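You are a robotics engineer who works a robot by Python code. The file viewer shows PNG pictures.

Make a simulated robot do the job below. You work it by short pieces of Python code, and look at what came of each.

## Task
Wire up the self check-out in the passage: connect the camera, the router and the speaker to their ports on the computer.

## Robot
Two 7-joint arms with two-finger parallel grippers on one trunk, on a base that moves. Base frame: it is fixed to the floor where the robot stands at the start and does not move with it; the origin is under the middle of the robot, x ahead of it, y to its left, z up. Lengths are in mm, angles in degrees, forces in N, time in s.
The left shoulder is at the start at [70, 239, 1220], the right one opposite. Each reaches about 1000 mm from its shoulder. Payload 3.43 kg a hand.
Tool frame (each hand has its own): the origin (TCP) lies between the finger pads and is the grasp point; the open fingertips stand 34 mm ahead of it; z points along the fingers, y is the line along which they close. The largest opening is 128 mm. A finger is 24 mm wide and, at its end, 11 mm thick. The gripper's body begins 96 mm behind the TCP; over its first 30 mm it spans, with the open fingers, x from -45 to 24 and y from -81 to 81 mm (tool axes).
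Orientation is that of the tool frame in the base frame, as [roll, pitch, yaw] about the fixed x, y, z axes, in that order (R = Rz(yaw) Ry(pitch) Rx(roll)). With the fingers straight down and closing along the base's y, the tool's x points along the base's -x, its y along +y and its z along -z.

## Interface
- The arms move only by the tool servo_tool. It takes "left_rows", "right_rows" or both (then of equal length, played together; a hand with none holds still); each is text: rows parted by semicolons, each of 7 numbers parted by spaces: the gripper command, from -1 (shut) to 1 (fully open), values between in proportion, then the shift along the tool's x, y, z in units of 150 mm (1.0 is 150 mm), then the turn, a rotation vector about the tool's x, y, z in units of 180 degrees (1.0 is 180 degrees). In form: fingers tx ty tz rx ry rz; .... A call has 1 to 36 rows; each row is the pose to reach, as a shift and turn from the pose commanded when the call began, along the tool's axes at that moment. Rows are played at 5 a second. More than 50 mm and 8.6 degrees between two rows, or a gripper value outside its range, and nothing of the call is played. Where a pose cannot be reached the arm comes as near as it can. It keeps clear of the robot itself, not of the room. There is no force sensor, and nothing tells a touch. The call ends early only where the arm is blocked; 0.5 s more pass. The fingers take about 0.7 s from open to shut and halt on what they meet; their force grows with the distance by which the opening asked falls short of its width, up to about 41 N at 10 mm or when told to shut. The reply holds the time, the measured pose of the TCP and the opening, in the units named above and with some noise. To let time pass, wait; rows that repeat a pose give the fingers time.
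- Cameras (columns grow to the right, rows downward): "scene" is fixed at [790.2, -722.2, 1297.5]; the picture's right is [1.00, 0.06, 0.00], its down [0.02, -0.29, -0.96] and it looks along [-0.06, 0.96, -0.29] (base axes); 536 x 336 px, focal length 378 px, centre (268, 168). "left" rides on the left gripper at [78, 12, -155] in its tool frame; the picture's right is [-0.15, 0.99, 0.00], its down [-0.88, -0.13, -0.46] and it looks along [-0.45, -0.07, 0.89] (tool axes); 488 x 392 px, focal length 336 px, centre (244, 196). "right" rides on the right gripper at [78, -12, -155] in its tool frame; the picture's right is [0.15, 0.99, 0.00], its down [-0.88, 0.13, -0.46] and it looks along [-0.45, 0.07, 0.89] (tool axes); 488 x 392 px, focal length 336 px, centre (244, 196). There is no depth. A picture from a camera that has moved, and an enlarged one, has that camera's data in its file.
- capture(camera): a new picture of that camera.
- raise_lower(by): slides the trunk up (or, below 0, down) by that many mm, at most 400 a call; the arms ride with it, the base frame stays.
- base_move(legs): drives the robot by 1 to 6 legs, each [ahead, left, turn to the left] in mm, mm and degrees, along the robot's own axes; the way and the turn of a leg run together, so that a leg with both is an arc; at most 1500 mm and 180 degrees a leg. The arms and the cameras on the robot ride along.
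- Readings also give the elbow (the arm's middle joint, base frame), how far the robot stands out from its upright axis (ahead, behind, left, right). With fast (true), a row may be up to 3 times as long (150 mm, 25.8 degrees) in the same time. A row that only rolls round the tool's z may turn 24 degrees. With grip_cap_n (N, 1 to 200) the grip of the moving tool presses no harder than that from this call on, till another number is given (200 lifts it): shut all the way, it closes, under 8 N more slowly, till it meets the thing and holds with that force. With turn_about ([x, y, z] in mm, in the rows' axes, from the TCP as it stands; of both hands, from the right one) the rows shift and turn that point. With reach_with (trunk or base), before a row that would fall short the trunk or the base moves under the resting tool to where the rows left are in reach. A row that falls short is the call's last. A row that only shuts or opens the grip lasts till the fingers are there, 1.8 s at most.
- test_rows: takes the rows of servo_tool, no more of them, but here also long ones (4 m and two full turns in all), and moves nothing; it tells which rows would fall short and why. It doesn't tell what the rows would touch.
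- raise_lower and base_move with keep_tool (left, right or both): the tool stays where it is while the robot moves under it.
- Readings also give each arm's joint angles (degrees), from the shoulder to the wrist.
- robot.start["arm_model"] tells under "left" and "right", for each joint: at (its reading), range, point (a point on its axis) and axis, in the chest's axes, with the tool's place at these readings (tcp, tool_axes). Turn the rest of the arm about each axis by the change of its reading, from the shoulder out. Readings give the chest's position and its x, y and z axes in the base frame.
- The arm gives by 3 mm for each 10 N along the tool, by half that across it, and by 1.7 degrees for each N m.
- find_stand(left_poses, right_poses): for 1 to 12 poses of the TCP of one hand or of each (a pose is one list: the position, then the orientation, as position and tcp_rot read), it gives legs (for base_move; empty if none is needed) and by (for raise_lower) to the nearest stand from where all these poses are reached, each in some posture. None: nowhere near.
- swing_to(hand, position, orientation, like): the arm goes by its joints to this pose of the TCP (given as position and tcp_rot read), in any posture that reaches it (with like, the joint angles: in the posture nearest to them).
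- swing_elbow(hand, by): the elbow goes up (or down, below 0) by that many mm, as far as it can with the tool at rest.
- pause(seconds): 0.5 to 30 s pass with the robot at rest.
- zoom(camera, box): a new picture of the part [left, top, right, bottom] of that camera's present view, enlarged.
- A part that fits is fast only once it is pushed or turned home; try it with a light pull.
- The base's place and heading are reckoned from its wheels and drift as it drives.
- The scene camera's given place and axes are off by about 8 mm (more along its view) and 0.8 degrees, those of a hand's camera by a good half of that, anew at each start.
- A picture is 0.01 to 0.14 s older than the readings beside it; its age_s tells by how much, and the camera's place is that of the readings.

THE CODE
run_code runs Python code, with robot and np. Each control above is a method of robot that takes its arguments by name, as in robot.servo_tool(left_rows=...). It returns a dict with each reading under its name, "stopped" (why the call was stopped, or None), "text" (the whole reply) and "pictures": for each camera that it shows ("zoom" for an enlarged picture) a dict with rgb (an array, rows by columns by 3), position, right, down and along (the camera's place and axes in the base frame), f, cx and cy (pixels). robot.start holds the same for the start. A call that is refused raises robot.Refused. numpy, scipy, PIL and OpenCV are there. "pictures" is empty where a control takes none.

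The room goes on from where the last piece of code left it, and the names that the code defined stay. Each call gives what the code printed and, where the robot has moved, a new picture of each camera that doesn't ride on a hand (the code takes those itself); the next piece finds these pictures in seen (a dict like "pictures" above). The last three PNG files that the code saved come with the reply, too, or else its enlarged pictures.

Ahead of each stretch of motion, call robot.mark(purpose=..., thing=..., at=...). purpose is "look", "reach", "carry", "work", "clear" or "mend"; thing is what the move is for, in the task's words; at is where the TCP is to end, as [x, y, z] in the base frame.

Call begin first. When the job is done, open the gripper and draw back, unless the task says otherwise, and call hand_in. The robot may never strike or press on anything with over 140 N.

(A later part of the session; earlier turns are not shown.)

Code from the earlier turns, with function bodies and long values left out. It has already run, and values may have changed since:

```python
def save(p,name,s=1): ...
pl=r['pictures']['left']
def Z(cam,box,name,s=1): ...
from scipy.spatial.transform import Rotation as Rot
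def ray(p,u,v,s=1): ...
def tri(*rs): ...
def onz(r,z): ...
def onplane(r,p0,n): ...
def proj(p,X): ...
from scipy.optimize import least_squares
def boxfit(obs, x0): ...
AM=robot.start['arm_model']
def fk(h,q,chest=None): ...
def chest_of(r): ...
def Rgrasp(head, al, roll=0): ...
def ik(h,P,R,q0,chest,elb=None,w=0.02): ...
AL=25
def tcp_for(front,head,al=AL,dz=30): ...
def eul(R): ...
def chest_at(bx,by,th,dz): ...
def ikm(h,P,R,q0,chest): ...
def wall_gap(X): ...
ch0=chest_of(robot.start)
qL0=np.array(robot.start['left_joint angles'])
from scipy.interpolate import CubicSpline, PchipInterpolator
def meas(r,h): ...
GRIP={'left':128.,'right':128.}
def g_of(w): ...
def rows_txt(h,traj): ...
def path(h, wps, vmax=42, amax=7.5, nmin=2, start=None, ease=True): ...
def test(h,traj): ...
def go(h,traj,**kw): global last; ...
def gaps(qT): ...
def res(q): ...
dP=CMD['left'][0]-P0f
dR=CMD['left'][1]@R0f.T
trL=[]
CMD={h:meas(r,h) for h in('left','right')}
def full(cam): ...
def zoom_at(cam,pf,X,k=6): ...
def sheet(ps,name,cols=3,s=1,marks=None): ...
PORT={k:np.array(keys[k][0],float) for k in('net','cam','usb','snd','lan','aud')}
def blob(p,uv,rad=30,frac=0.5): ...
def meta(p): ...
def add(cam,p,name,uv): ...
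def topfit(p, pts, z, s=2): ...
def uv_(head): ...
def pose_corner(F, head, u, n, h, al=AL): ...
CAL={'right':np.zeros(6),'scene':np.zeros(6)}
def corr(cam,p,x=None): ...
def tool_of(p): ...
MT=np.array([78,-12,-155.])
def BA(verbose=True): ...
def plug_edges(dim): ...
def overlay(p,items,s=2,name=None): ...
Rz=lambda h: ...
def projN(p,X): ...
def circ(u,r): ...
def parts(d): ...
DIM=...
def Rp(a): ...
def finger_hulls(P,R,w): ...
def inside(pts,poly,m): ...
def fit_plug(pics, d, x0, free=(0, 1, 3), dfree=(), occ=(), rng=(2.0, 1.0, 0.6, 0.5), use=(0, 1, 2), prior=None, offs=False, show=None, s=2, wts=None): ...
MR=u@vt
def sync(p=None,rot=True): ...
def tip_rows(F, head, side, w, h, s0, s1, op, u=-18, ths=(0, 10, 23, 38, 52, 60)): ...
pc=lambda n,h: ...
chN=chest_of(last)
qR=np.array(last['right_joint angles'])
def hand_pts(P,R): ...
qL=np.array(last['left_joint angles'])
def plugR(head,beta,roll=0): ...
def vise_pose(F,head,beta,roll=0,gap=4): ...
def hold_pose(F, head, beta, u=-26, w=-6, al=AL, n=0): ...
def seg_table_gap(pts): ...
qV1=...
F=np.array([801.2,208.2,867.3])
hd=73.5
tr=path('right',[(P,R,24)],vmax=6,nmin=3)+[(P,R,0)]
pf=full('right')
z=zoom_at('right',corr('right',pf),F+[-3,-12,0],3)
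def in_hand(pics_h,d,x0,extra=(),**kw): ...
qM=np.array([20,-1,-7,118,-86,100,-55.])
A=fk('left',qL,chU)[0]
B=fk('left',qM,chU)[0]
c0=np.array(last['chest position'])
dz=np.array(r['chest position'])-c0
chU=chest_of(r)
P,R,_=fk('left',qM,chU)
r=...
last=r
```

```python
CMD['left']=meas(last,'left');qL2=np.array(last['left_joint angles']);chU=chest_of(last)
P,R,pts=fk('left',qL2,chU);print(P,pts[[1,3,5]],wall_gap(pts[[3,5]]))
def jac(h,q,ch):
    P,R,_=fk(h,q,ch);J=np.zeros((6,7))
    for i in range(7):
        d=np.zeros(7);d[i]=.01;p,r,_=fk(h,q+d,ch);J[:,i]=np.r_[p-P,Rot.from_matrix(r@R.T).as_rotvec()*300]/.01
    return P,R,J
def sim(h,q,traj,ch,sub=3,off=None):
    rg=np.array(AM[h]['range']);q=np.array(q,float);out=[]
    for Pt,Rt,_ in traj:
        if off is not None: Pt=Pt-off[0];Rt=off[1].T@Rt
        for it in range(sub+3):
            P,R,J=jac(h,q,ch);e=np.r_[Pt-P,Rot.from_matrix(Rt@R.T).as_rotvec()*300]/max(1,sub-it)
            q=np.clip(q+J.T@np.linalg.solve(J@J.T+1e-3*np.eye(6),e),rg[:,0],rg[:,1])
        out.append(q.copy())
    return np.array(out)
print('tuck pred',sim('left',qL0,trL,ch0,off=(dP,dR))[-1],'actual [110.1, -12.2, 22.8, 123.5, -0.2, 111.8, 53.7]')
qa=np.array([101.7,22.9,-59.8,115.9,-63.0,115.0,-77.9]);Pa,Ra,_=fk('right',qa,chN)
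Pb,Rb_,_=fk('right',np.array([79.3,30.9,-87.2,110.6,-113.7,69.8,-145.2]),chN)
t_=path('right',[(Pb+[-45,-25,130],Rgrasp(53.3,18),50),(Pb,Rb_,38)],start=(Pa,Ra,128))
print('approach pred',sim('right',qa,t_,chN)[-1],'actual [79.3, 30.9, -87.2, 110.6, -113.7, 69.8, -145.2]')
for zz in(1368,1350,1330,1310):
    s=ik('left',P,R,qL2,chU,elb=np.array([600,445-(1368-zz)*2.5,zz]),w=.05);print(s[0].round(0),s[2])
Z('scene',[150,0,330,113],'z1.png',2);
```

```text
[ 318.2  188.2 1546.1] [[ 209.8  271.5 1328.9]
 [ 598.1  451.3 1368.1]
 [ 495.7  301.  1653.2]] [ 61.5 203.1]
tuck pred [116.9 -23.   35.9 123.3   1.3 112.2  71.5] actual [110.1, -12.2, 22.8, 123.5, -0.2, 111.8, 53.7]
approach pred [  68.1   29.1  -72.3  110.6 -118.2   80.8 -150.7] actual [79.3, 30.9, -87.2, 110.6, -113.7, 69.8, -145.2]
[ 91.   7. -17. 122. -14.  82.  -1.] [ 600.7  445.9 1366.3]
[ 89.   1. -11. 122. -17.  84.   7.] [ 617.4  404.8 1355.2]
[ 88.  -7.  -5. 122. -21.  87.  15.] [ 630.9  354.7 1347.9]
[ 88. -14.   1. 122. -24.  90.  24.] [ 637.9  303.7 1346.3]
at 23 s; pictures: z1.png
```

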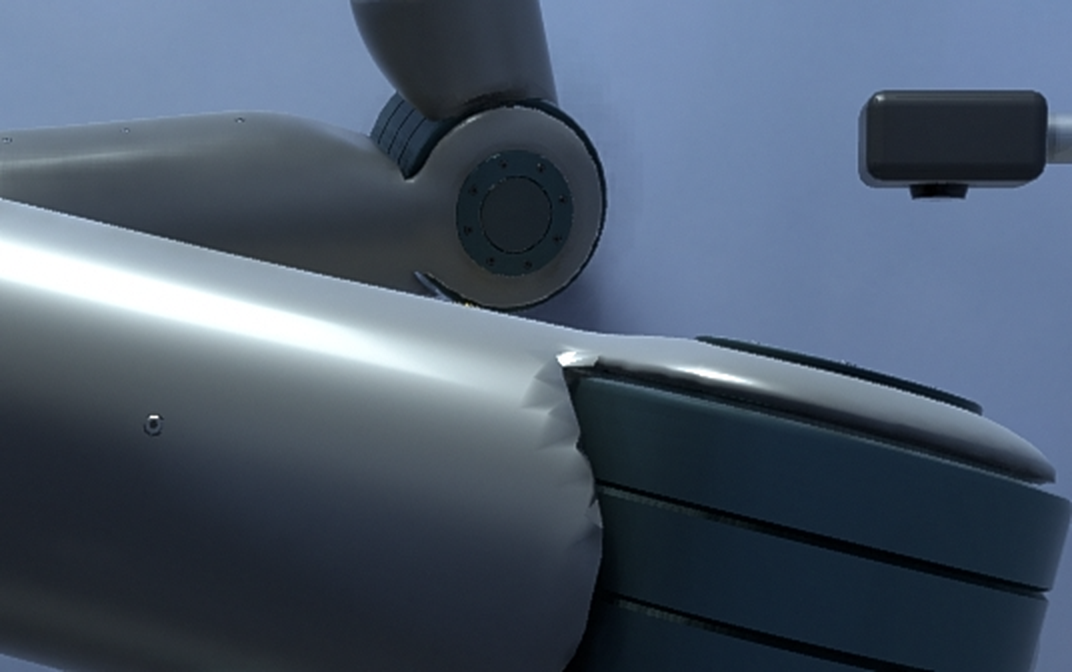

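```python
robot.mark(purpose='mend',thing='left elbow, away from the wall',at=[float(x) for x in CMD['left'][0]])
r=robot.swing_elbow(hand='left',by=-22);last=r
print(r['stopped'],r['left_position'],r['left_joint angles'],r['left_elbow'],r['chest position'])
def sim2(h,q,traj,ch,k,mode,m=30,off=None,sub=2):
    rg=np.array(AM[h]['range']);q=np.array(q,float);out=[];mid=rg.mean(1);hw=(rg[:,1]-rg[:,0])/2
    for Pt,Rt,_ in list(traj)+[traj[-1]]*3:
        if off is not None: Pt=Pt-off[0];Rt=off[1].T@Rt
        for it in range(sub+1):
            P,R,J=jac(h,q,ch);e=np.r_[Pt-P,Rot.from_matrix(Rt@R.T).as_rotvec()*300]/max(1,sub-it)
            Jp=J.T@np.linalg.inv(J@J.T+1e-3*np.eye(6))
            if mode=='mid': g=-(q-mid)/hw
            elif mode=='mid3': g=-((q-mid)/hw)**3
            else: g=np.maximum(0,m-(q-rg[:,0]))/m-np.maximum(0,m-(rg[:,1]-q))/m
            q=np.clip(q+Jp@e+(k*(g-Jp@J@g) if it<sub else 0),rg[:,0],rg[:,1])
        out.append(q.copy())
    return np.array(out)
q1=np.array([79.3,30.9,-87.2,110.6,-113.7,69.8,-145.2]);q2=np.array([76.5,28.7,-88.7,112.9,-118.9,70.1,-140.2])
t2=path('right',[(*fk('right',q2,chN)[:2],38)],start=(*fk('right',q1,chN)[:2],38),nmin=26)
for mode,m,ks in(('mid',0,(0,.5,1,2)),('mid3',0,(1,2)),('lim',15,(2,5)),('lim',30,(1,3))):
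    for k in ks:
        print(mode,m,k,'tuck J2',sim2('left',qL0,trL,ch0,k,mode,m,off=(dP,dR))[-1][1].round(1),'(-12.2) appr J3',sim2('right',qa,t_,chN,k,mode,m)[-1][2].round(1),'(-87.2) small J3',sim2('right',q1,t2,chN,k,mode,m)[-1][2].round(1),'(-88.7)')
```

```text
None [323.1, 187.1, 1544.2] [88.8, -2.1, -8.7, 122.5, -18.9, 84.7, 10.2] [623.4, 383.0, 1351.9] [221.7, 21.7, 1329.0]
mid 0 0 tuck J2 -23.0 (-12.2) appr J3 -72.0 (-87.2) small J3 -88.8 (-88.7)
mid 0 0.5 tuck J2 -22.8 (-12.2) appr J3 -74.8 (-87.2) small J3 -90.8 (-88.7)
mid 0 1 tuck J2 -21.3 (-12.2) appr J3 -77.2 (-87.2) small J3 -92.3 (-88.7)
mid 0 2 tuck J2 -16.9 (-12.2) appr J3 -81.1 (-87.2) small J3 -94.3 (-88.7)
mid3 0 1 tuck J2 -22.9 (-12.2) appr J3 -78.4 (-87.2) small J3 -93.8 (-88.7)
mid3 0 2 tuck J2 -21.5 (-12.2) appr J3 -83.4 (-87.2) small J3 -97.1 (-88.7)
lim 15 2 tuck J2 -22.3 (-12.2) appr J3 -76.9 (-87.2) small J3 -88.8 (-88.7)
lim 15 5 tuck J2 -18.8 (-12.2) appr J3 -81.0 (-87.2) small J3 -88.8 (-88.7)
lim 30 1 tuck J2 -23.0 (-12.2) appr J3 -76.3 (-87.2) small J3 -89.1 (-88.7)
lim 30 3 tuck J2 -21.3 (-12.2) appr J3 -82.4 (-87.2) small J3 -89.6 (-88.7)
at 24 s; pictures: scene
```

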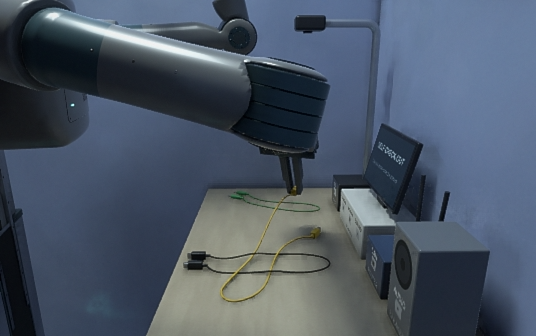

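```python
chU=chest_of(last);qL3=np.array(last['left_joint angles']);CMD['left']=meas(last,'left')
FV,HV,BV=np.array([690,105,965.]),89,5
P,R=vise_pose(FV,HV,BV,0,gap=20)
s=ik('left',P,R,qV1,chU,elb=np.array([330,310,900.]));qV1=s[0];print(s)
P,R=hold_pose(FV,HV,BV);print(ik('right',P,R,qR,chU,elb=np.array([760,-300,1260.])))
def jpath(h,qs,ch,w0,w1,step=(44,7.8)):
    P0,R0,_=fk(h,qs[0],ch);dP=CMD[h][0]-P0;dR=CMD[h][1]@R0.T
    qs=np.array(qs);s=np.r_[0,np.cumsum(np.abs(np.diff(qs,axis=0)).max(1))];f=PchipInterpolator(s,qs);ss=np.linspace(0,s[-1],200)
    T=[fk(h,f(x),ch) for x in ss];PP=np.array([t[0] for t in T]);RR=Rot.from_matrix([t[1] for t in T])
    c=np.r_[0,np.cumsum(np.maximum(np.linalg.norm(np.diff(PP,axis=0),axis=1)/step[0],np.degrees((RR[1:]*RR[:-1].inv()).magnitude())/step[1]))]
    n=int(np.ceil(c[-1]+2));v=np.ones(n);v[[0,-1]]=.35;v[[1,-2]]=.72;fr=np.cumsum(v)/v.sum();out=[]
    for a,x in zip(fr,np.interp(fr*c[-1],c,ss)):
        P,R,_=fk(h,f(x),ch);out.append((P+dP*(1-a),Rot.from_rotvec(Rot.from_matrix(dR).as_rotvec()*(1-a)).as_matrix()@R,w0+(w1-w0)*a))
    return out,(dP,dR)
def report(h,qs,ch,step=1):
    for i,q in list(enumerate(qs))[::step]:
        P,R,pts=fk(h,q,ch);H=hand_pts(P,R)
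        print(i,q.round(0),'tcp',P.round(0),'elb',pts[3].round(0),'wall',wall_gap(H).min().round(0),wall_gap(pts[[3,5]]).round(0),'oh',np.linalg.norm(np.r_[H,pts[5:6]]-[800,385,1375],axis=1).min().round(0),'tab',seg_table_gap(pts).round(0))
trL,off=jpath('left',[qL3,np.array([55,-6,-7,120,-58,88,-25.]),np.array([27,-4,-7,106,-82,96,-58.]),qV1],chU,128,30)
print(len(trL));report('left',sim2('left',qL3,trL,chU,0,'lim',15),chU,2);print();report('left',sim2('left',qL3,trL,chU,8,'lim',20),chU,2)
test('left',trL);
```

```text
(array([ 18.8,  -0.1,  -5.1,  86.4, -89.7, 104.7, -75.7]), np.float64(0.026458705316934436), array([370.2, 318.6, 934.1]))
(array([  83.8,   47. , -107.8,  131.7, -119.5,   48.1, -158. ]), np.float64(0.038468315867257186), array([ 745.2, -366. , 1285.3]))
21
0 [ 87.  -2.  -9. 122. -21.  86.   8.] tcp [ 332.  182. 1543.] elb [ 624.  382. 1336.] wall 176.0 [133. 203.] oh 404.0 tab 476.0
2 [ 79.  -4.  -8. 122. -31.  86.   1.] tcp [ 381.  158. 1533.] elb [ 624.  369. 1279.] wall 194.0 [146. 197.] oh 349.0 tab 420.0
4 [ 69.  -6.  -7. 121. -43.  87.  -9.] tcp [ 449.  136. 1513.] elb [ 613.  353. 1208.] wall 210.0 [161. 190.] oh 277.0 tab 349.0
6 [ 59.  -7.  -6. 120. -55.  89. -21.] tcp [ 523.  120. 1473.] elb [ 587.  337. 1136.] wall 209.0 [175. 183.] oh 204.0 tab 276.0
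8 [ 49.  -7.  -6. 118. -64.  90. -32.] tcp [ 588.  114. 1416.] elb [ 550.  325. 1074.] wall 213.0 [183. 178.] oh 153.0 tab 215.0
10 [ 41.  -6.  -7. 115. -71.  91. -41.] tcp [ 639.  114. 1347.] elb [ 510.  319. 1027.] wall 220.0 [186. 173.] oh 141.0 tab 168.0
12 [ 34.  -4.  -7. 111. -76.  93. -49.] tcp [ 675.  116. 1268.] elb [470. 316. 991.] wall 227.0 [185. 170.] oh 148.0 tab 139.0
14 [ 28.  -3.  -9. 106. -81.  94. -58.] tcp [ 696.  119. 1184.] elb [432. 318. 966.] wall 233.0 [181. 166.] oh 163.0 tab 134.0
16 [ 24.  -0. -10.  99. -84.  96. -66.] tcp [ 704.  129. 1099.] elb [402. 326. 949.] wall 231.0 [170. 157.] oh 207.0 tab 131.0
18 [ 21.   3. -10.  91. -85.  98. -72.] tcp [ 700.  147. 1014.] elb [376. 339. 940.] wall 218.0 [155. 139.] oh 268.0 tab 114.0
20 [ 19.   4. -11.  86. -85.  99. -76.] tcp [691. 159. 970.] elb [365. 346. 936.] wall 207.0 [147. 127.] oh 305.0 tab 99.0
22 [ 19.   4. -11.  86. -85.  99. -76.] tcp [691. 159. 970.] elb [365. 346. 936.] wall 207.0 [147. 127.] oh 305.0 tab 99.0

0 [ 87.  -2.  -9. 122. -21.  86.   8.] tcp [ 332.  182. 1543.] elb [ 624.  382. 1336.] wall 176.0 [133. 203.] oh 404.0 tab 476.0
2 [ 79.  -4.  -8. 122. -31.  86.   1.] tcp [ 381.  158. 1533.] elb [ 624.  369. 1279.] wall 194.0 [146. 197.] oh 349.0 tab 420.0
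4 [ 69.  -5.  -8. 121. -42.  87. -10.] tcp [ 449.  136. 1513.] elb [ 612.  358. 1209.] wall 210.0 [156. 190.] oh 277.0 tab 349.0
6 [ 59.  -5.  -8. 120. -54.  87. -22.] tcp [ 523.  120. 1473.] elb [ 585.  349. 1136.] wall 209.0 [163. 183.] oh 204.0 tab 277.0
8 [ 49.  -4.  -8. 118. -63.  87. -33.] tcp [ 588.  114. 1416.] elb [ 547.  343. 1075.] wall 213.0 [166. 178.] oh 153.0 tab 216.0
10 [ 41.  -3.  -9. 115. -69.  88. -42.] tcp [ 639.  114. 1347.] elb [ 507.  339. 1028.] wall 220.0 [166. 173.] oh 141.0 tab 169.0
12 [ 34.  -2. -10. 111. -75.  89. -50.] tcp [ 675.  116. 1268.] elb [467. 336. 992.] wall 227.0 [166. 170.] oh 148.0 tab 140.0
14 [ 28.   0. -11. 106. -79.  91. -58.] tcp [ 696.  119. 1184.] elb [429. 336. 967.] wall 233.0 [162. 166.] oh 163.0 tab 135.0
16 [ 24.   2. -12.  99. -81.  92. -66.] tcp [ 704.  129. 1099.] elb [399. 343. 951.] wall 231.0 [153. 157.] oh 207.0 tab 133.0
18 [ 21.   5. -13.  91. -83.  95. -73.] tcp [ 700.  147. 1014.] elb [374. 355. 942.] wall 218.0 [139. 139.] oh 268.0 tab 115.0
20 [ 20.   7. -14.  86. -83.  96. -76.] tcp [691. 159. 970.] elb [362. 363. 939.] wall 207.0 [130. 127.] oh 305.0 tab 101.0
22 [ 20.   7. -15.  86. -82.  96. -76.] tcp [691. 159. 970.] elb [362. 365. 939.] wall 207.0 [127. 127.] oh 305.0 tab 101.0
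left hand would fall short: row 14, 15, 16, 17, 18, 19, 20, 21 (row 14: the arm would meet the other arm; short by 18.0 mm and 1.0 degrees; another posture of the arm reaches the last pose; with reach_with the robot looks for a place from which the rows are in reach)
at 24 s; pictures: scene
```

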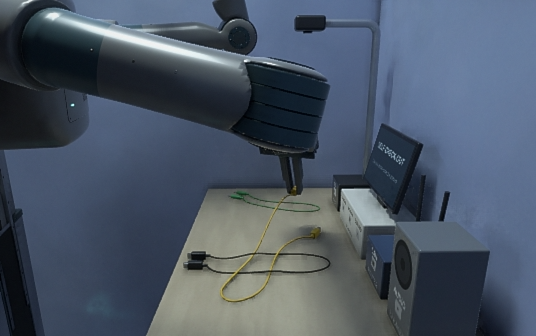

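```python
def rows2(trl,trr):
    n=max(len(trl),len(trr));return list(trl)+[trl[-1]]*(n-len(trl)),list(trr)+[trr[-1]]*(n-len(trr))
def test2(trl,trr):
    a,b=rows2(trl,trr);r=robot.test_rows(left_rows=rows_txt('left',a),right_rows=rows_txt('right',b));print(r['text']);return 'fall short' not in r['text']
def go2(trl,trr,**kw):
    global last
    a,b=rows2(trl,trr);assert len(a)<=36
    r=robot.servo_tool(left_rows=rows_txt('left',a),right_rows=rows_txt('right',b),**kw);last=r;print('t',r['time'],'stopped',r['stopped'],'chest',r['chest position'])
    for h,t in(('left',a),('right',b)):
        CMD[h]=(t[-1][0].copy(),t[-1][1].copy());GRIP[h]=t[-1][2];P,R=meas(r,h)
        print(h,P,'err',P-CMD[h][0],'rot',np.degrees(Rot.from_matrix(R@CMD[h][1].T).as_rotvec()),'w',r[h+'_width'],'q',np.round(r[h+'_joint angles']),'elb',np.round(r[h+'_elbow']))
    if r['stopped']: print(r['text'])
    return r
def pose_for(hand_rel,F,Rb):
    t,Rr=hand_rel[:2];R=Rb@Rr.T;return np.array(F)-R@t,R
UV=plugR(HV,BV)[:,0]
rel1=(np.array([-13.9,0,39.8]),Rgrasp(0,AL).T@Rp([0,0,90]))
P,R=pose_for(rel1,FV-45*UV,plugR(HV,BV,90))
trR=path('right',[(P,R,0)],vmax=25)
P,R=vise_pose(FV,HV,BV,0);qV1=ik('left',P,R,qV1,chU,elb=np.array([330,310,900.]))[0]
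trL,off=jpath('left',[qL3,np.array([55,-6,-7,121,-52,88,-25.]),np.array([25,-4,-6,108,-76,96,-58.]),qV1],chU,128,30)
print(len(trL),len(trR));report('left',sim2('left',qL3,trL,chU,8,'lim',20),chU,3)
report('right',sim2('right',np.array(last['right_joint angles']),trR,chU,8,'lim',20),chU,4)
test2(trL,trR)
```

```text
21 10
0 [ 86.  -2.  -9. 122. -21.  86.   8.] tcp [ 332.  183. 1542.] elb [ 624.  381. 1335.] wall 176.0 [134. 203.] oh 403.0 tab 476.0
3 [ 73.  -5.  -7. 122. -35.  87.  -5.] tcp [ 409.  153. 1520.] elb [ 619.  359. 1238.] wall 201.0 [156. 194.] oh 309.0 tab 379.0
6 [ 57.  -6.  -7. 121. -50.  88. -23.] tcp [ 509.  129. 1464.] elb [ 580.  341. 1124.] wall 199.0 [170. 183.] oh 198.0 tab 265.0
9 [ 42.  -4.  -8. 117. -61.  89. -39.] tcp [ 594.  123. 1372.] elb [ 514.  332. 1033.] wall 201.0 [173. 172.] oh 148.0 tab 174.0
12 [ 30.  -2.  -8. 112. -70.  91. -52.] tcp [ 649.  124. 1259.] elb [447. 325. 976.] wall 209.0 [175. 165.] oh 155.0 tab 134.0
15 [ 23.   0. -10. 104. -77.  93. -64.] tcp [ 683.  127. 1138.] elb [398. 328. 948.] wall 221.0 [168. 158.] oh 194.0 tab 135.0
18 [ 20.   3. -12.  92. -83.  95. -73.] tcp [ 693.  137. 1013.] elb [369. 341. 937.] wall 224.0 [152. 149.] oh 276.0 tab 111.0
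21 [ 19.   5. -14.  87. -84.  96. -76.] tcp [691. 143. 968.] elb [362. 351. 936.] wall 223.0 [142. 143.] oh 311.0 tab 99.0
0 [  76.   32.  -90.  111. -114.   64. -154.] tcp [788. 173. 998.] elb [ 771. -260. 1237.] wall 305.0 [788. 450.] oh 322.0 tab 352.0
4 [  75.   43.  -94.  123. -116.   59. -158.] tcp [741. 104. 993.] elb [ 750. -339. 1243.] wall 377.0 [864. 527.] oh 389.0 tab 343.0
8 [  77.   54. -101.  133. -117.   51. -165.] tcp [693.  35. 989.] elb [ 717. -412. 1263.] wall 450.0 [935. 603.] oh 452.0 tab 335.0
12 [  83.   54. -109.  134. -118.   47. -164.] tcp [689.  28. 989.] elb [ 720. -413. 1286.] wall 457.0 [936. 610.] oh 458.0 tab 334.0
every row is in reach
at 24 s; pictures: scene
```

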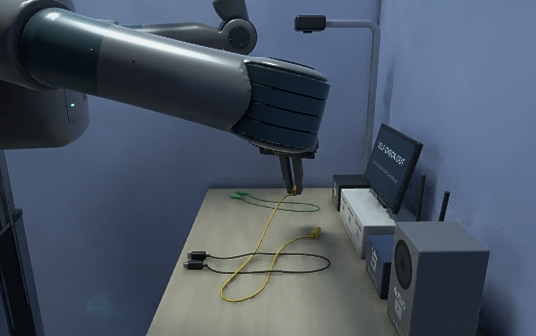

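```python
robot.mark(purpose='carry',thing='network cable plug: to the left hand, to be turned flat',at=[float(x) for x in trR[-1][0]])
go2(trL,trR)
pf=full('right');pfl=full('left')
zr=zoom_at('right',pf,FV-15*UV,3);zl=zoom_at('left',pfl,FV-15*UV,3)
sheet([pf,pfl,zr,zl],'z1.png',cols=2,s=1.6)
```

```text
t 29.6 stopped None chest [220.1, 19.9, 1327.7]
left [692.6 137.6 969.9] err [ 2.  -5.2  1.6] rot [ 0.   0.1 -0.3] w 30.5 q [ 19.   4. -13.  88. -86.  97. -75.] elb [367. 340. 934.]
right [687.4  26.7 988.6] err [-1.3 -1.5  0. ] rot [ 0.5  0.2 -0.2] w 12.6 q [  70.   56.  -92.  135. -117.   55. -168.] elb [ 702. -428. 1238.]
at 30 s; pictures: scene, z1.png
```

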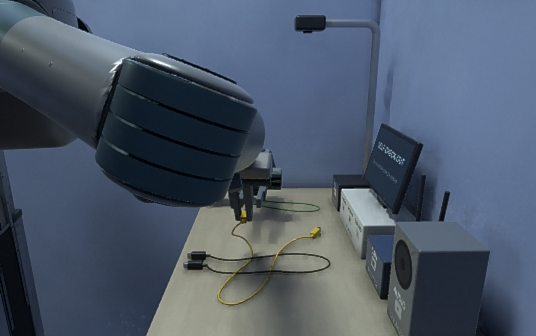

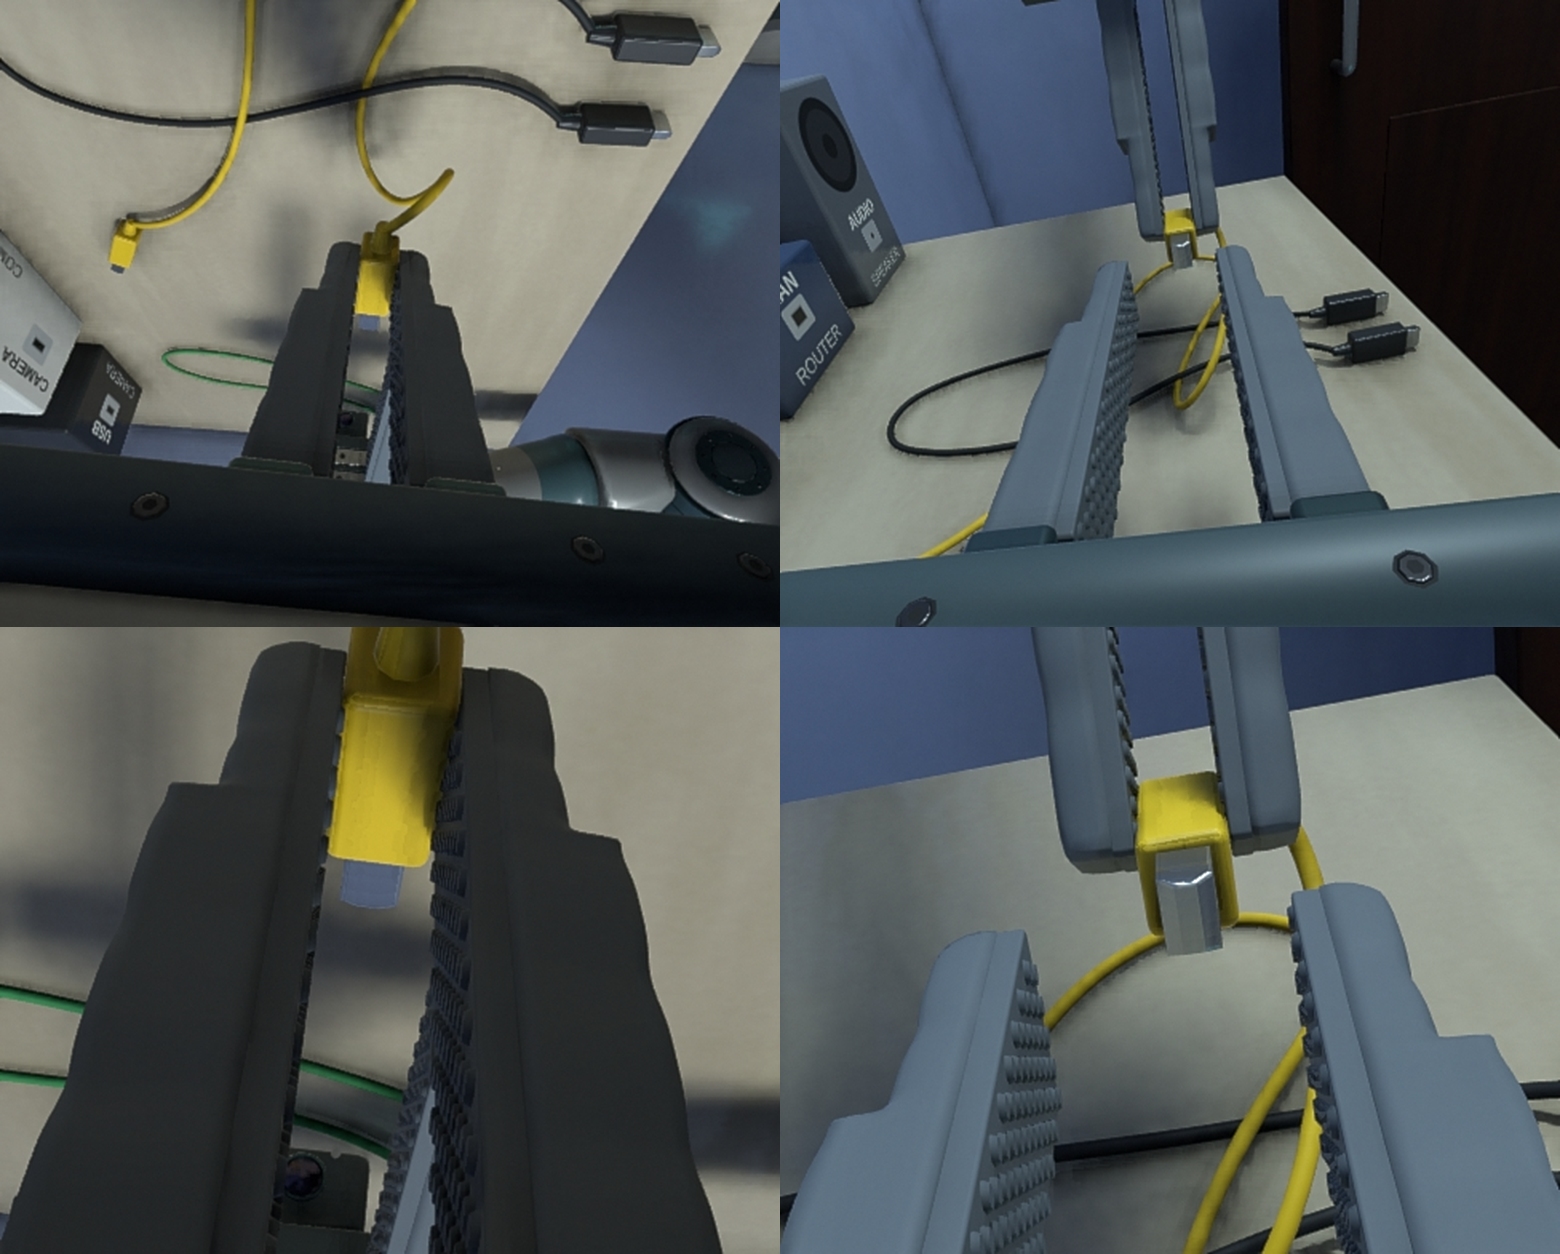

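```python
Sm=np.diag([1,-1,1.]);MTL=Sm@MT;MRL=Sm@MR@np.diag([-1,1,1.])
def tool_ofL(p):
    Rc=np.c_[p['right'],p['down'],p['along']];u,_,vt=np.linalg.svd(Rc);Rc=u@vt
    R=Rc@MRL.T;return np.array(p['position'])-R@MTL,R
print(tool_ofL(pfl)[0],eul(tool_ofL(pfl)[1]),last['left_position'],last['left_tcp_rot']);print(tool_of(pf)[0],last['right_position'])
TL=[(zl,[11,-16.05,33.7],(153.1,190.0)),(zl,[11,16.05,33.7],(320.6,166.3)),
    (pl,[11,-64.85,33.7],(135.2,175.6)),(pl,[-11,-64.85,33.7],(145.5,209)),(pl,[11,64.85,33.7],(361,144.2)),(pl,[-11,64.85,33.7],(360,180))]
def resL(x):
    out=[]
    for p,Xt,uv in TL:
        P,R=tool_ofL(p);q=corr('right',p,x);Xi=P+R@np.array(Xt);d=(Xi-q['position'])@q['along'];out+=list((proj(q,Xi)-uv)/q['f']*d/(np.array([.2,.6]) if p is zl else np.array([.4,.8])))
    return np.r_[out,x[:3]/3,x[3:]/.25]
s=least_squares(resL,np.zeros(6));CAL['left']=s.x;print(s.x.round(2).tolist(),s.fun)
def avg_pose(a,b): return (a[0]+b[0])/2,Rot.from_matrix([a[1],b[1]]).mean().as_matrix()
CMD['left']=avg_pose(tool_ofL(pfl),meas(last,'left'))
m_=avg_pose(tool_of(pf),meas(last,'right'));CMD['right']=avg_pose(m_,CMD['right'])
h1=in_hand([zr],DIM['y'],[*(FV-45*UV),HV,-BV,90],free=(0,1,2,3,4,5),rng=(3,2,1,.6),prior=(3,3,3,3,3,3))
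def in_left(p,d,x0,wr,show=None,**kw):
    PL,RL=tool_ofL(p);occ=finger_hulls(PL,RL,last['left_width'])
    x,d,e,off=fit_plug([corr('left',p)],d,x0,occ=occ,show=show,**kw);print('plug (left cam)',x,round(e,3),'in left tool',RL.T@(x[:3]-PL));return x
x=in_left(zl,DIM['y'],h1[2],12.5,show='z1.png',free=(0,1,2),rng=(4,3,2,1,.6),use=(0,1),prior=(3,1,3,3,3,3))
PL,RL=tool_ofL(pfl);print('by right arm, in left tool',RL.T@(h1[2][:3]-PL))
```

```text
[693.  138.2 971.4] [np.float64(-179.8768738184669), np.float64(-85.0636068383812), np.float64(-91.34189725924243)] [692.6, 137.6, 969.9] [178.7, -85.0, -90.0]
[687.8  27.  988.1] [687.4, 26.7, 988.6]
[-2.24, -4.71, 7.77, 0.1, -0.13, 0.04] [ 0.5  0.4  0.2  0.5 -0.4 -0.3 -0.  -0.9 -1.  -0.2 -0.1 -0.3 -0.7 -1.6
  2.6  0.4 -0.5  0.1]
plug [688.4  59.8 960.8  89.   -6.   90. ] res 0.021 in tool [-14.5  -0.1  40.2]
plug (left cam) [688.8  59.6 962.7  89.   -6.   90. ] 0.098 in left tool [-1.9  2.5 79.1]
by right arm, in left tool [-3.8  2.9 79.1]
at 30 s; pictures: z1.png
```

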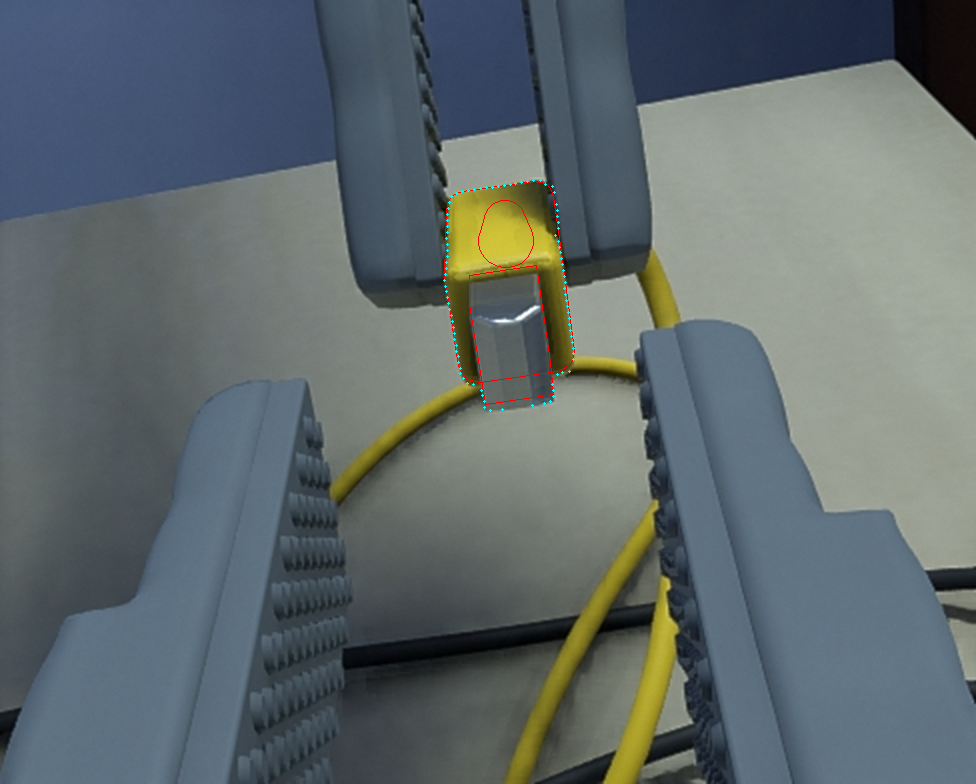

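```python
PL,RL=CMD['left']
dv=RL@np.array([2.5,-2.6,-41.])
P,R=CMD['right'];trR=path('right',[(P+dv,R,0)],vmax=14)
trL=[(PL,RL,30)]*(len(trR)-2)+[(PL,RL,22),(PL,RL,14)]+[(PL,RL,0)]
if test2(trL,trR):
    robot.mark(purpose='carry',thing='network cable plug: metal tip into the left fingers',at=[float(x) for x in trR[-1][0]])
    go2(trL,trR)
    pf=full('right');pfl=full('left');Fh=PL+RL@[0,0,38]
    zr=zoom_at('right',corr('right',pf),Fh,3);zl=zoom_at('left',corr('left',pfl),Fh,3)
    sheet([zr,zl],'z1.png',cols=2,s=1.6)
```

```text
every row is in reach
t 31.5 stopped None chest [220.3, 20.2, 1327.7]
left [692.8 139.3 970. ] err [ 0.   1.4 -0.6] rot [-0.4  0.2 -0.1] w 6.6 q [ 19.   4. -13.  88. -85.  97. -75.] elb [367. 340. 934.]
right [691.2  67.  993.3] err [-0.4 -1.1 -1.2] rot [ 0.1 -0.2 -0.1] w 12.6 q [  71.   50.  -91.  133. -118.   58. -164.] elb [ 724. -388. 1227.]
at 32 s; pictures: scene, z1.png
```

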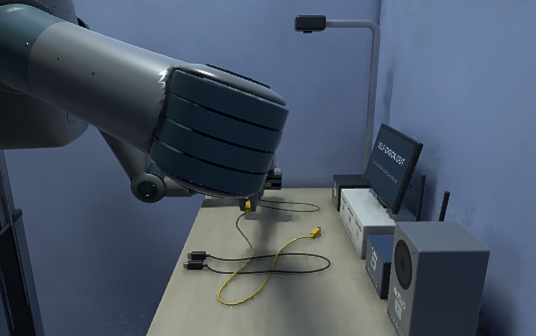

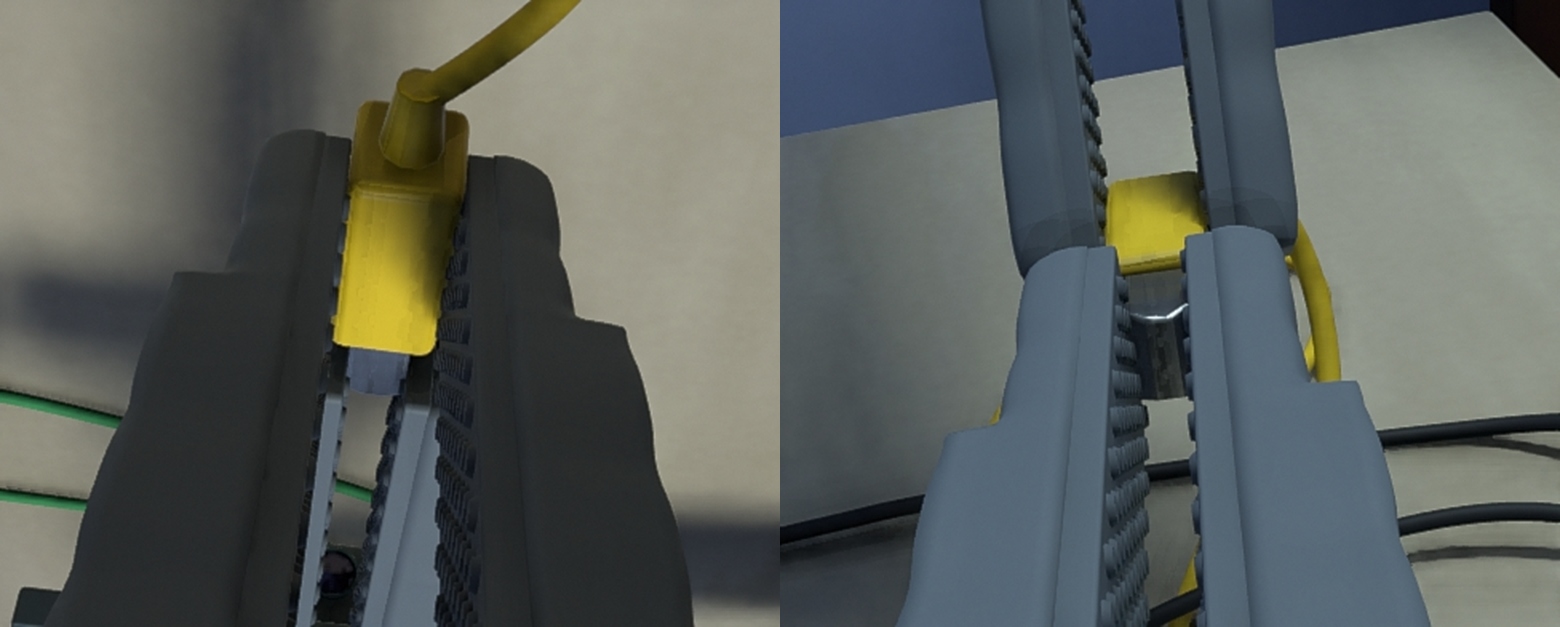

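```python
def roll_rows(PL,RL,ang,w0,w1=None,fr=(.12,.37,.63,.88,1)):
    w1=w0 if w1 is None else w1
    return [(PL,RL@Rot.from_euler('z',ang*a,degrees=True).as_matrix(),w0+(w1-w0)*a) for a in fr]
PL,RL=CMD['left'];P,R=CMD['right']
up=plugR(HV,BV)[:,2]
trL=[(PL,RL,0)]+roll_rows(PL,RL,90,0)
trR=[(P,R,36)]+[(P-up*8*a,R,36) for a in(.1,.35,.65,.9,1)]
report('left',sim2('left',np.array(last['left_joint angles']),trL,chU,8,'lim',20),chU,4)
if test2(trL,trR):
    robot.mark(purpose='work',thing='network cable plug: quarter turn to match the port',at=[float(x) for x in PL])
    go2(trL,trR)
    pf=full('right');pfl=full('left')
    zr=zoom_at('right',corr('right',pf),Fh-[0,12,0],3);zl=zoom_at('left',corr('left',pfl),Fh,3)
    sheet([zr,zl],'z1.png',cols=2,s=1.6)
    h1=in_hand([zr],DIM['y'],[*Fh,HV,-BV,0],free=(0,1,2,3,4,5),rng=(4,3,2,1,.6),prior=(3,3,3,3,3,3),use=(0,2),show='z2.png')
```

```text
0 [ 19.   4. -13.  87. -85.  97. -76.] tcp [693. 138. 971.] elb [366. 342. 936.] wall 228.0 [151. 148.] oh 310.0 tab 99.0
4 [  19.    4.  -13.   87.  -85.   97. -155.] tcp [693. 138. 971.] elb [366. 341. 936.] wall 210.0 [152. 148.] oh 350.0 tab 99.0
8 [  19.    4.  -14.   87.  -85.   97. -166.] tcp [693. 138. 971.] elb [366. 344. 936.] wall 209.0 [149. 148.] oh 348.0 tab 99.0
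every row is in reach
t 33.7 stopped None chest [222.5, 19.8, 1326.4]
left [690.9 139.6 969.3] err [-1.9  1.7 -1.3] rot [-0.4 -0.2  0.2] w 6.6 q [  18.    2.  -11.   88.  -87.   99. -165.] elb [361. 328. 934.]
right [691.5  69.6 986.4] err [-0.1  0.8 -0.1] rot [ 0.1 -0.1 -0. ] w 35.5 q [  71.   49.  -93.  132. -119.   56. -164.] elb [ 727. -383. 1229.]
plug [689.8 101.5 965.4  88.9  -6.    0.3] res 0.051 in tool [-17.2   1.9  33.5]
at 34 s; pictures: scene, z1.png, z2.png
```

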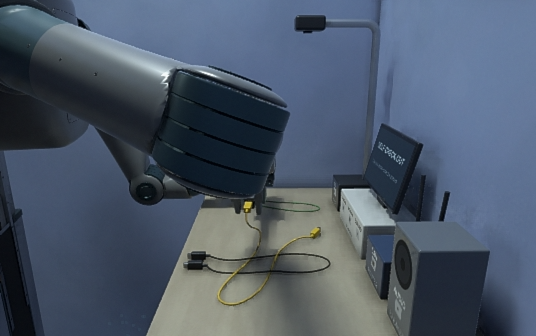

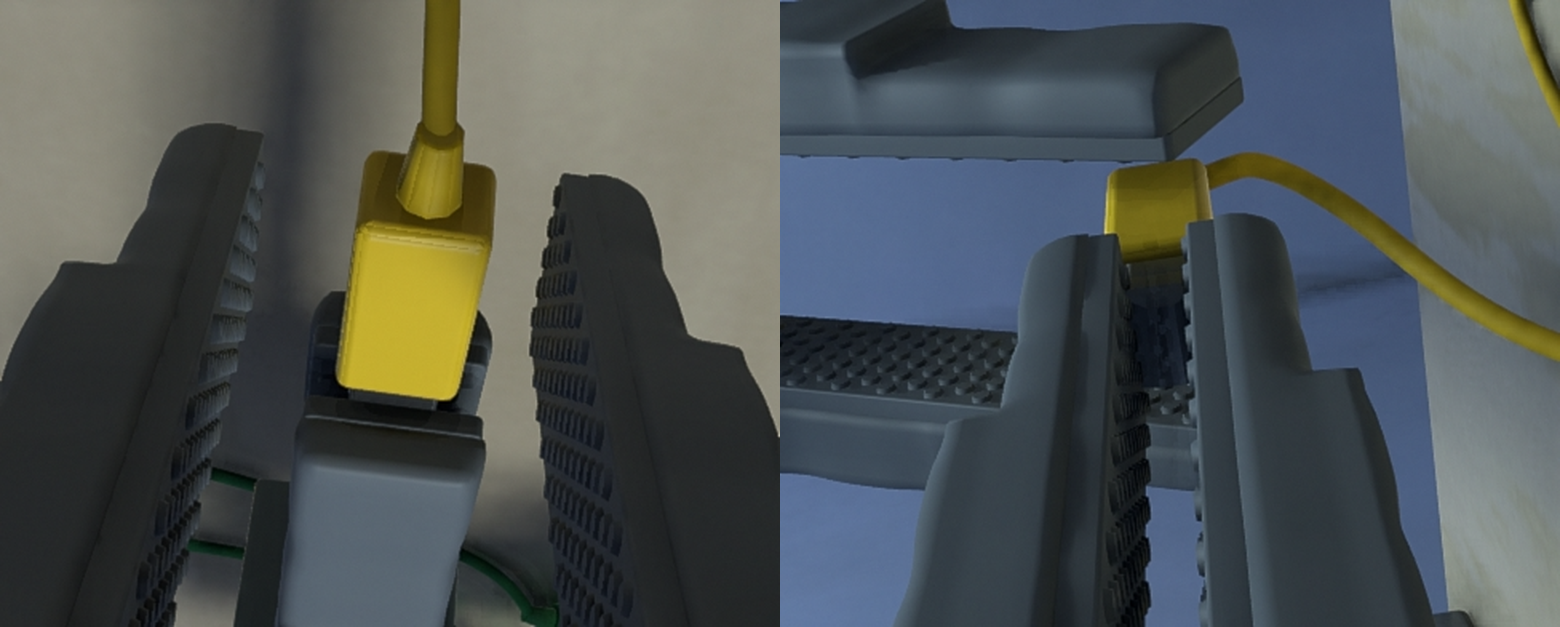

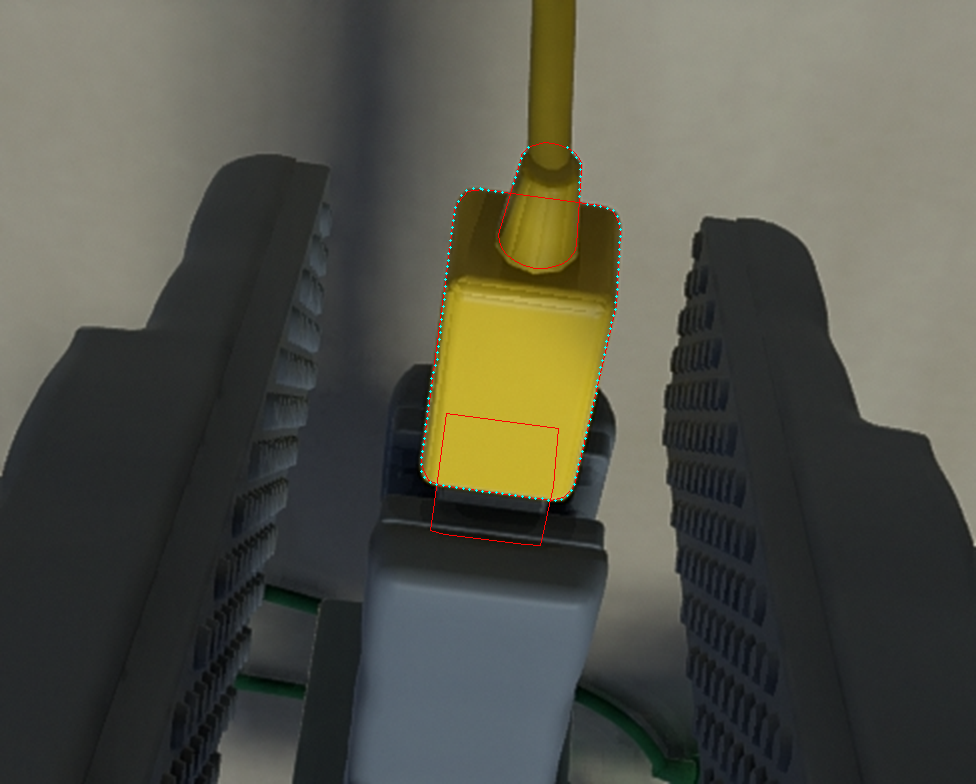

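```python
PL,RL=CMD['left'];P,R=CMD['right'];P2=P+R@[0,1.9,0]
robot.mark(purpose='reach',thing='network cable plug: regrip by its narrow sides',at=[float(x) for x in P2])
go2([(PL,RL,0)]*3+[(PL,RL,26)],[(P2,R,22),(P2,R,0),(P2,R,0),(P2,R,0)][:2]+[(P2,R,0)]*2) if False else None
go('right',[(P2,R,22),(P2,R,0)])
assert 13<last['right_width']<17
HD=5.03;UP,NP=uv_(HD)
rel=(np.array([-17.2,0,33.5]),Rgrasp(0,AL).T@Rp([0,-0.5,0]))
Pp,Rp_=pose_for(rel,PORT['lan']-21*UP,plugR(HD,0))
P,R=CMD['right']
mid=pose_for(rel,[800,-5,945],plugR(45,2));near=pose_for(rel,PORT['lan']-55*UP+[0,0,8],plugR(HD+8,0))
trR=[(P,R,0)]+path('right',[(P-22*UV+[6,0,0],R,0),(*mid,0),(*near,0),(Pp,Rp_,0)])
trL=[(PL,RL,26)]
print(len(trR));report('right',sim2('right',np.array(last['right_joint angles']),trR,chU,4,'lim',20),chU,4)
if test2(trL,trR):
    robot.mark(purpose='carry',thing='network cable plug to the router LAN port',at=[float(x) for x in Pp])
    go2(trL,trR)
    pf=full('right');psf=full('scene')
    zr=zoom_at('right',corr('right',pf),PORT['lan']-22*UP,3);zs=zoom_at('scene',corr('scene',psf),PORT['lan']-22*UP,6)
    save(zr,'z1.png',2);save(zs,'z2.png',2)
```

```text
t 34.4 stopped None | pos [690.3  70.1 986.9] err [0.6 1.3 0.3] rot err [-0.  0. -0.] w 14.8 
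 q [71.1, 49.1, -92.6, 132.2, -118.7, 56.6, -163.9] elb [727.9, -384.1, 1227.9] chest [222.5, 19.8, 1326.4]
15
0 [  72.   49.  -94.  132. -118.   56. -164.] tcp [690.  69. 987.] elb [ 726. -383. 1231.] wall 416.0 [907. 570.] oh 427.0 tab 331.0
4 [  71.   57.  -94.  134. -126.   57. -149.] tcp [726.   5. 978.] elb [ 696. -436. 1241.] wall 463.0 [957. 623.] oh 478.0 tab 326.0
8 [  67.   57.  -91.  130. -134.   67. -123.] tcp [786. -30. 965.] elb [ 694. -433. 1228.] wall 482.0 [954. 622.] oh 478.0 tab 318.0
12 [  65.   51.  -87.  116. -135.   75. -104.] tcp [869. -49. 936.] elb [ 711. -398. 1208.] wall 506.0 [921. 599.] oh 480.0 tab 292.0
16 [  65.   47.  -86.  109. -135.   77. -100.] tcp [901. -42. 929.] elb [ 722. -374. 1200.] wall 499.0 [897. 581.] oh 479.0 tab 284.0
every row is in reach
t 38.2 stopped None chest [221.0, 21.2, 1328.6]
left [692.  138.7 969.6] err [-0.8  0.8 -1. ] rot [-0.3 -0.   0.2] w 25.7 q [  18.    2.  -11.   88.  -87.   99. -165.] elb [362. 328. 934.]
right [900.7 -42.8 928.1] err [-0.4 -0.7 -0.5] rot [ 0.2 -0.1 -0. ] w 14.6 q [  63.   47.  -82.  110. -136.   79. -100.] elb [ 716. -380. 1192.]
at 38 s; pictures: scene, z1.png, z2.png
```

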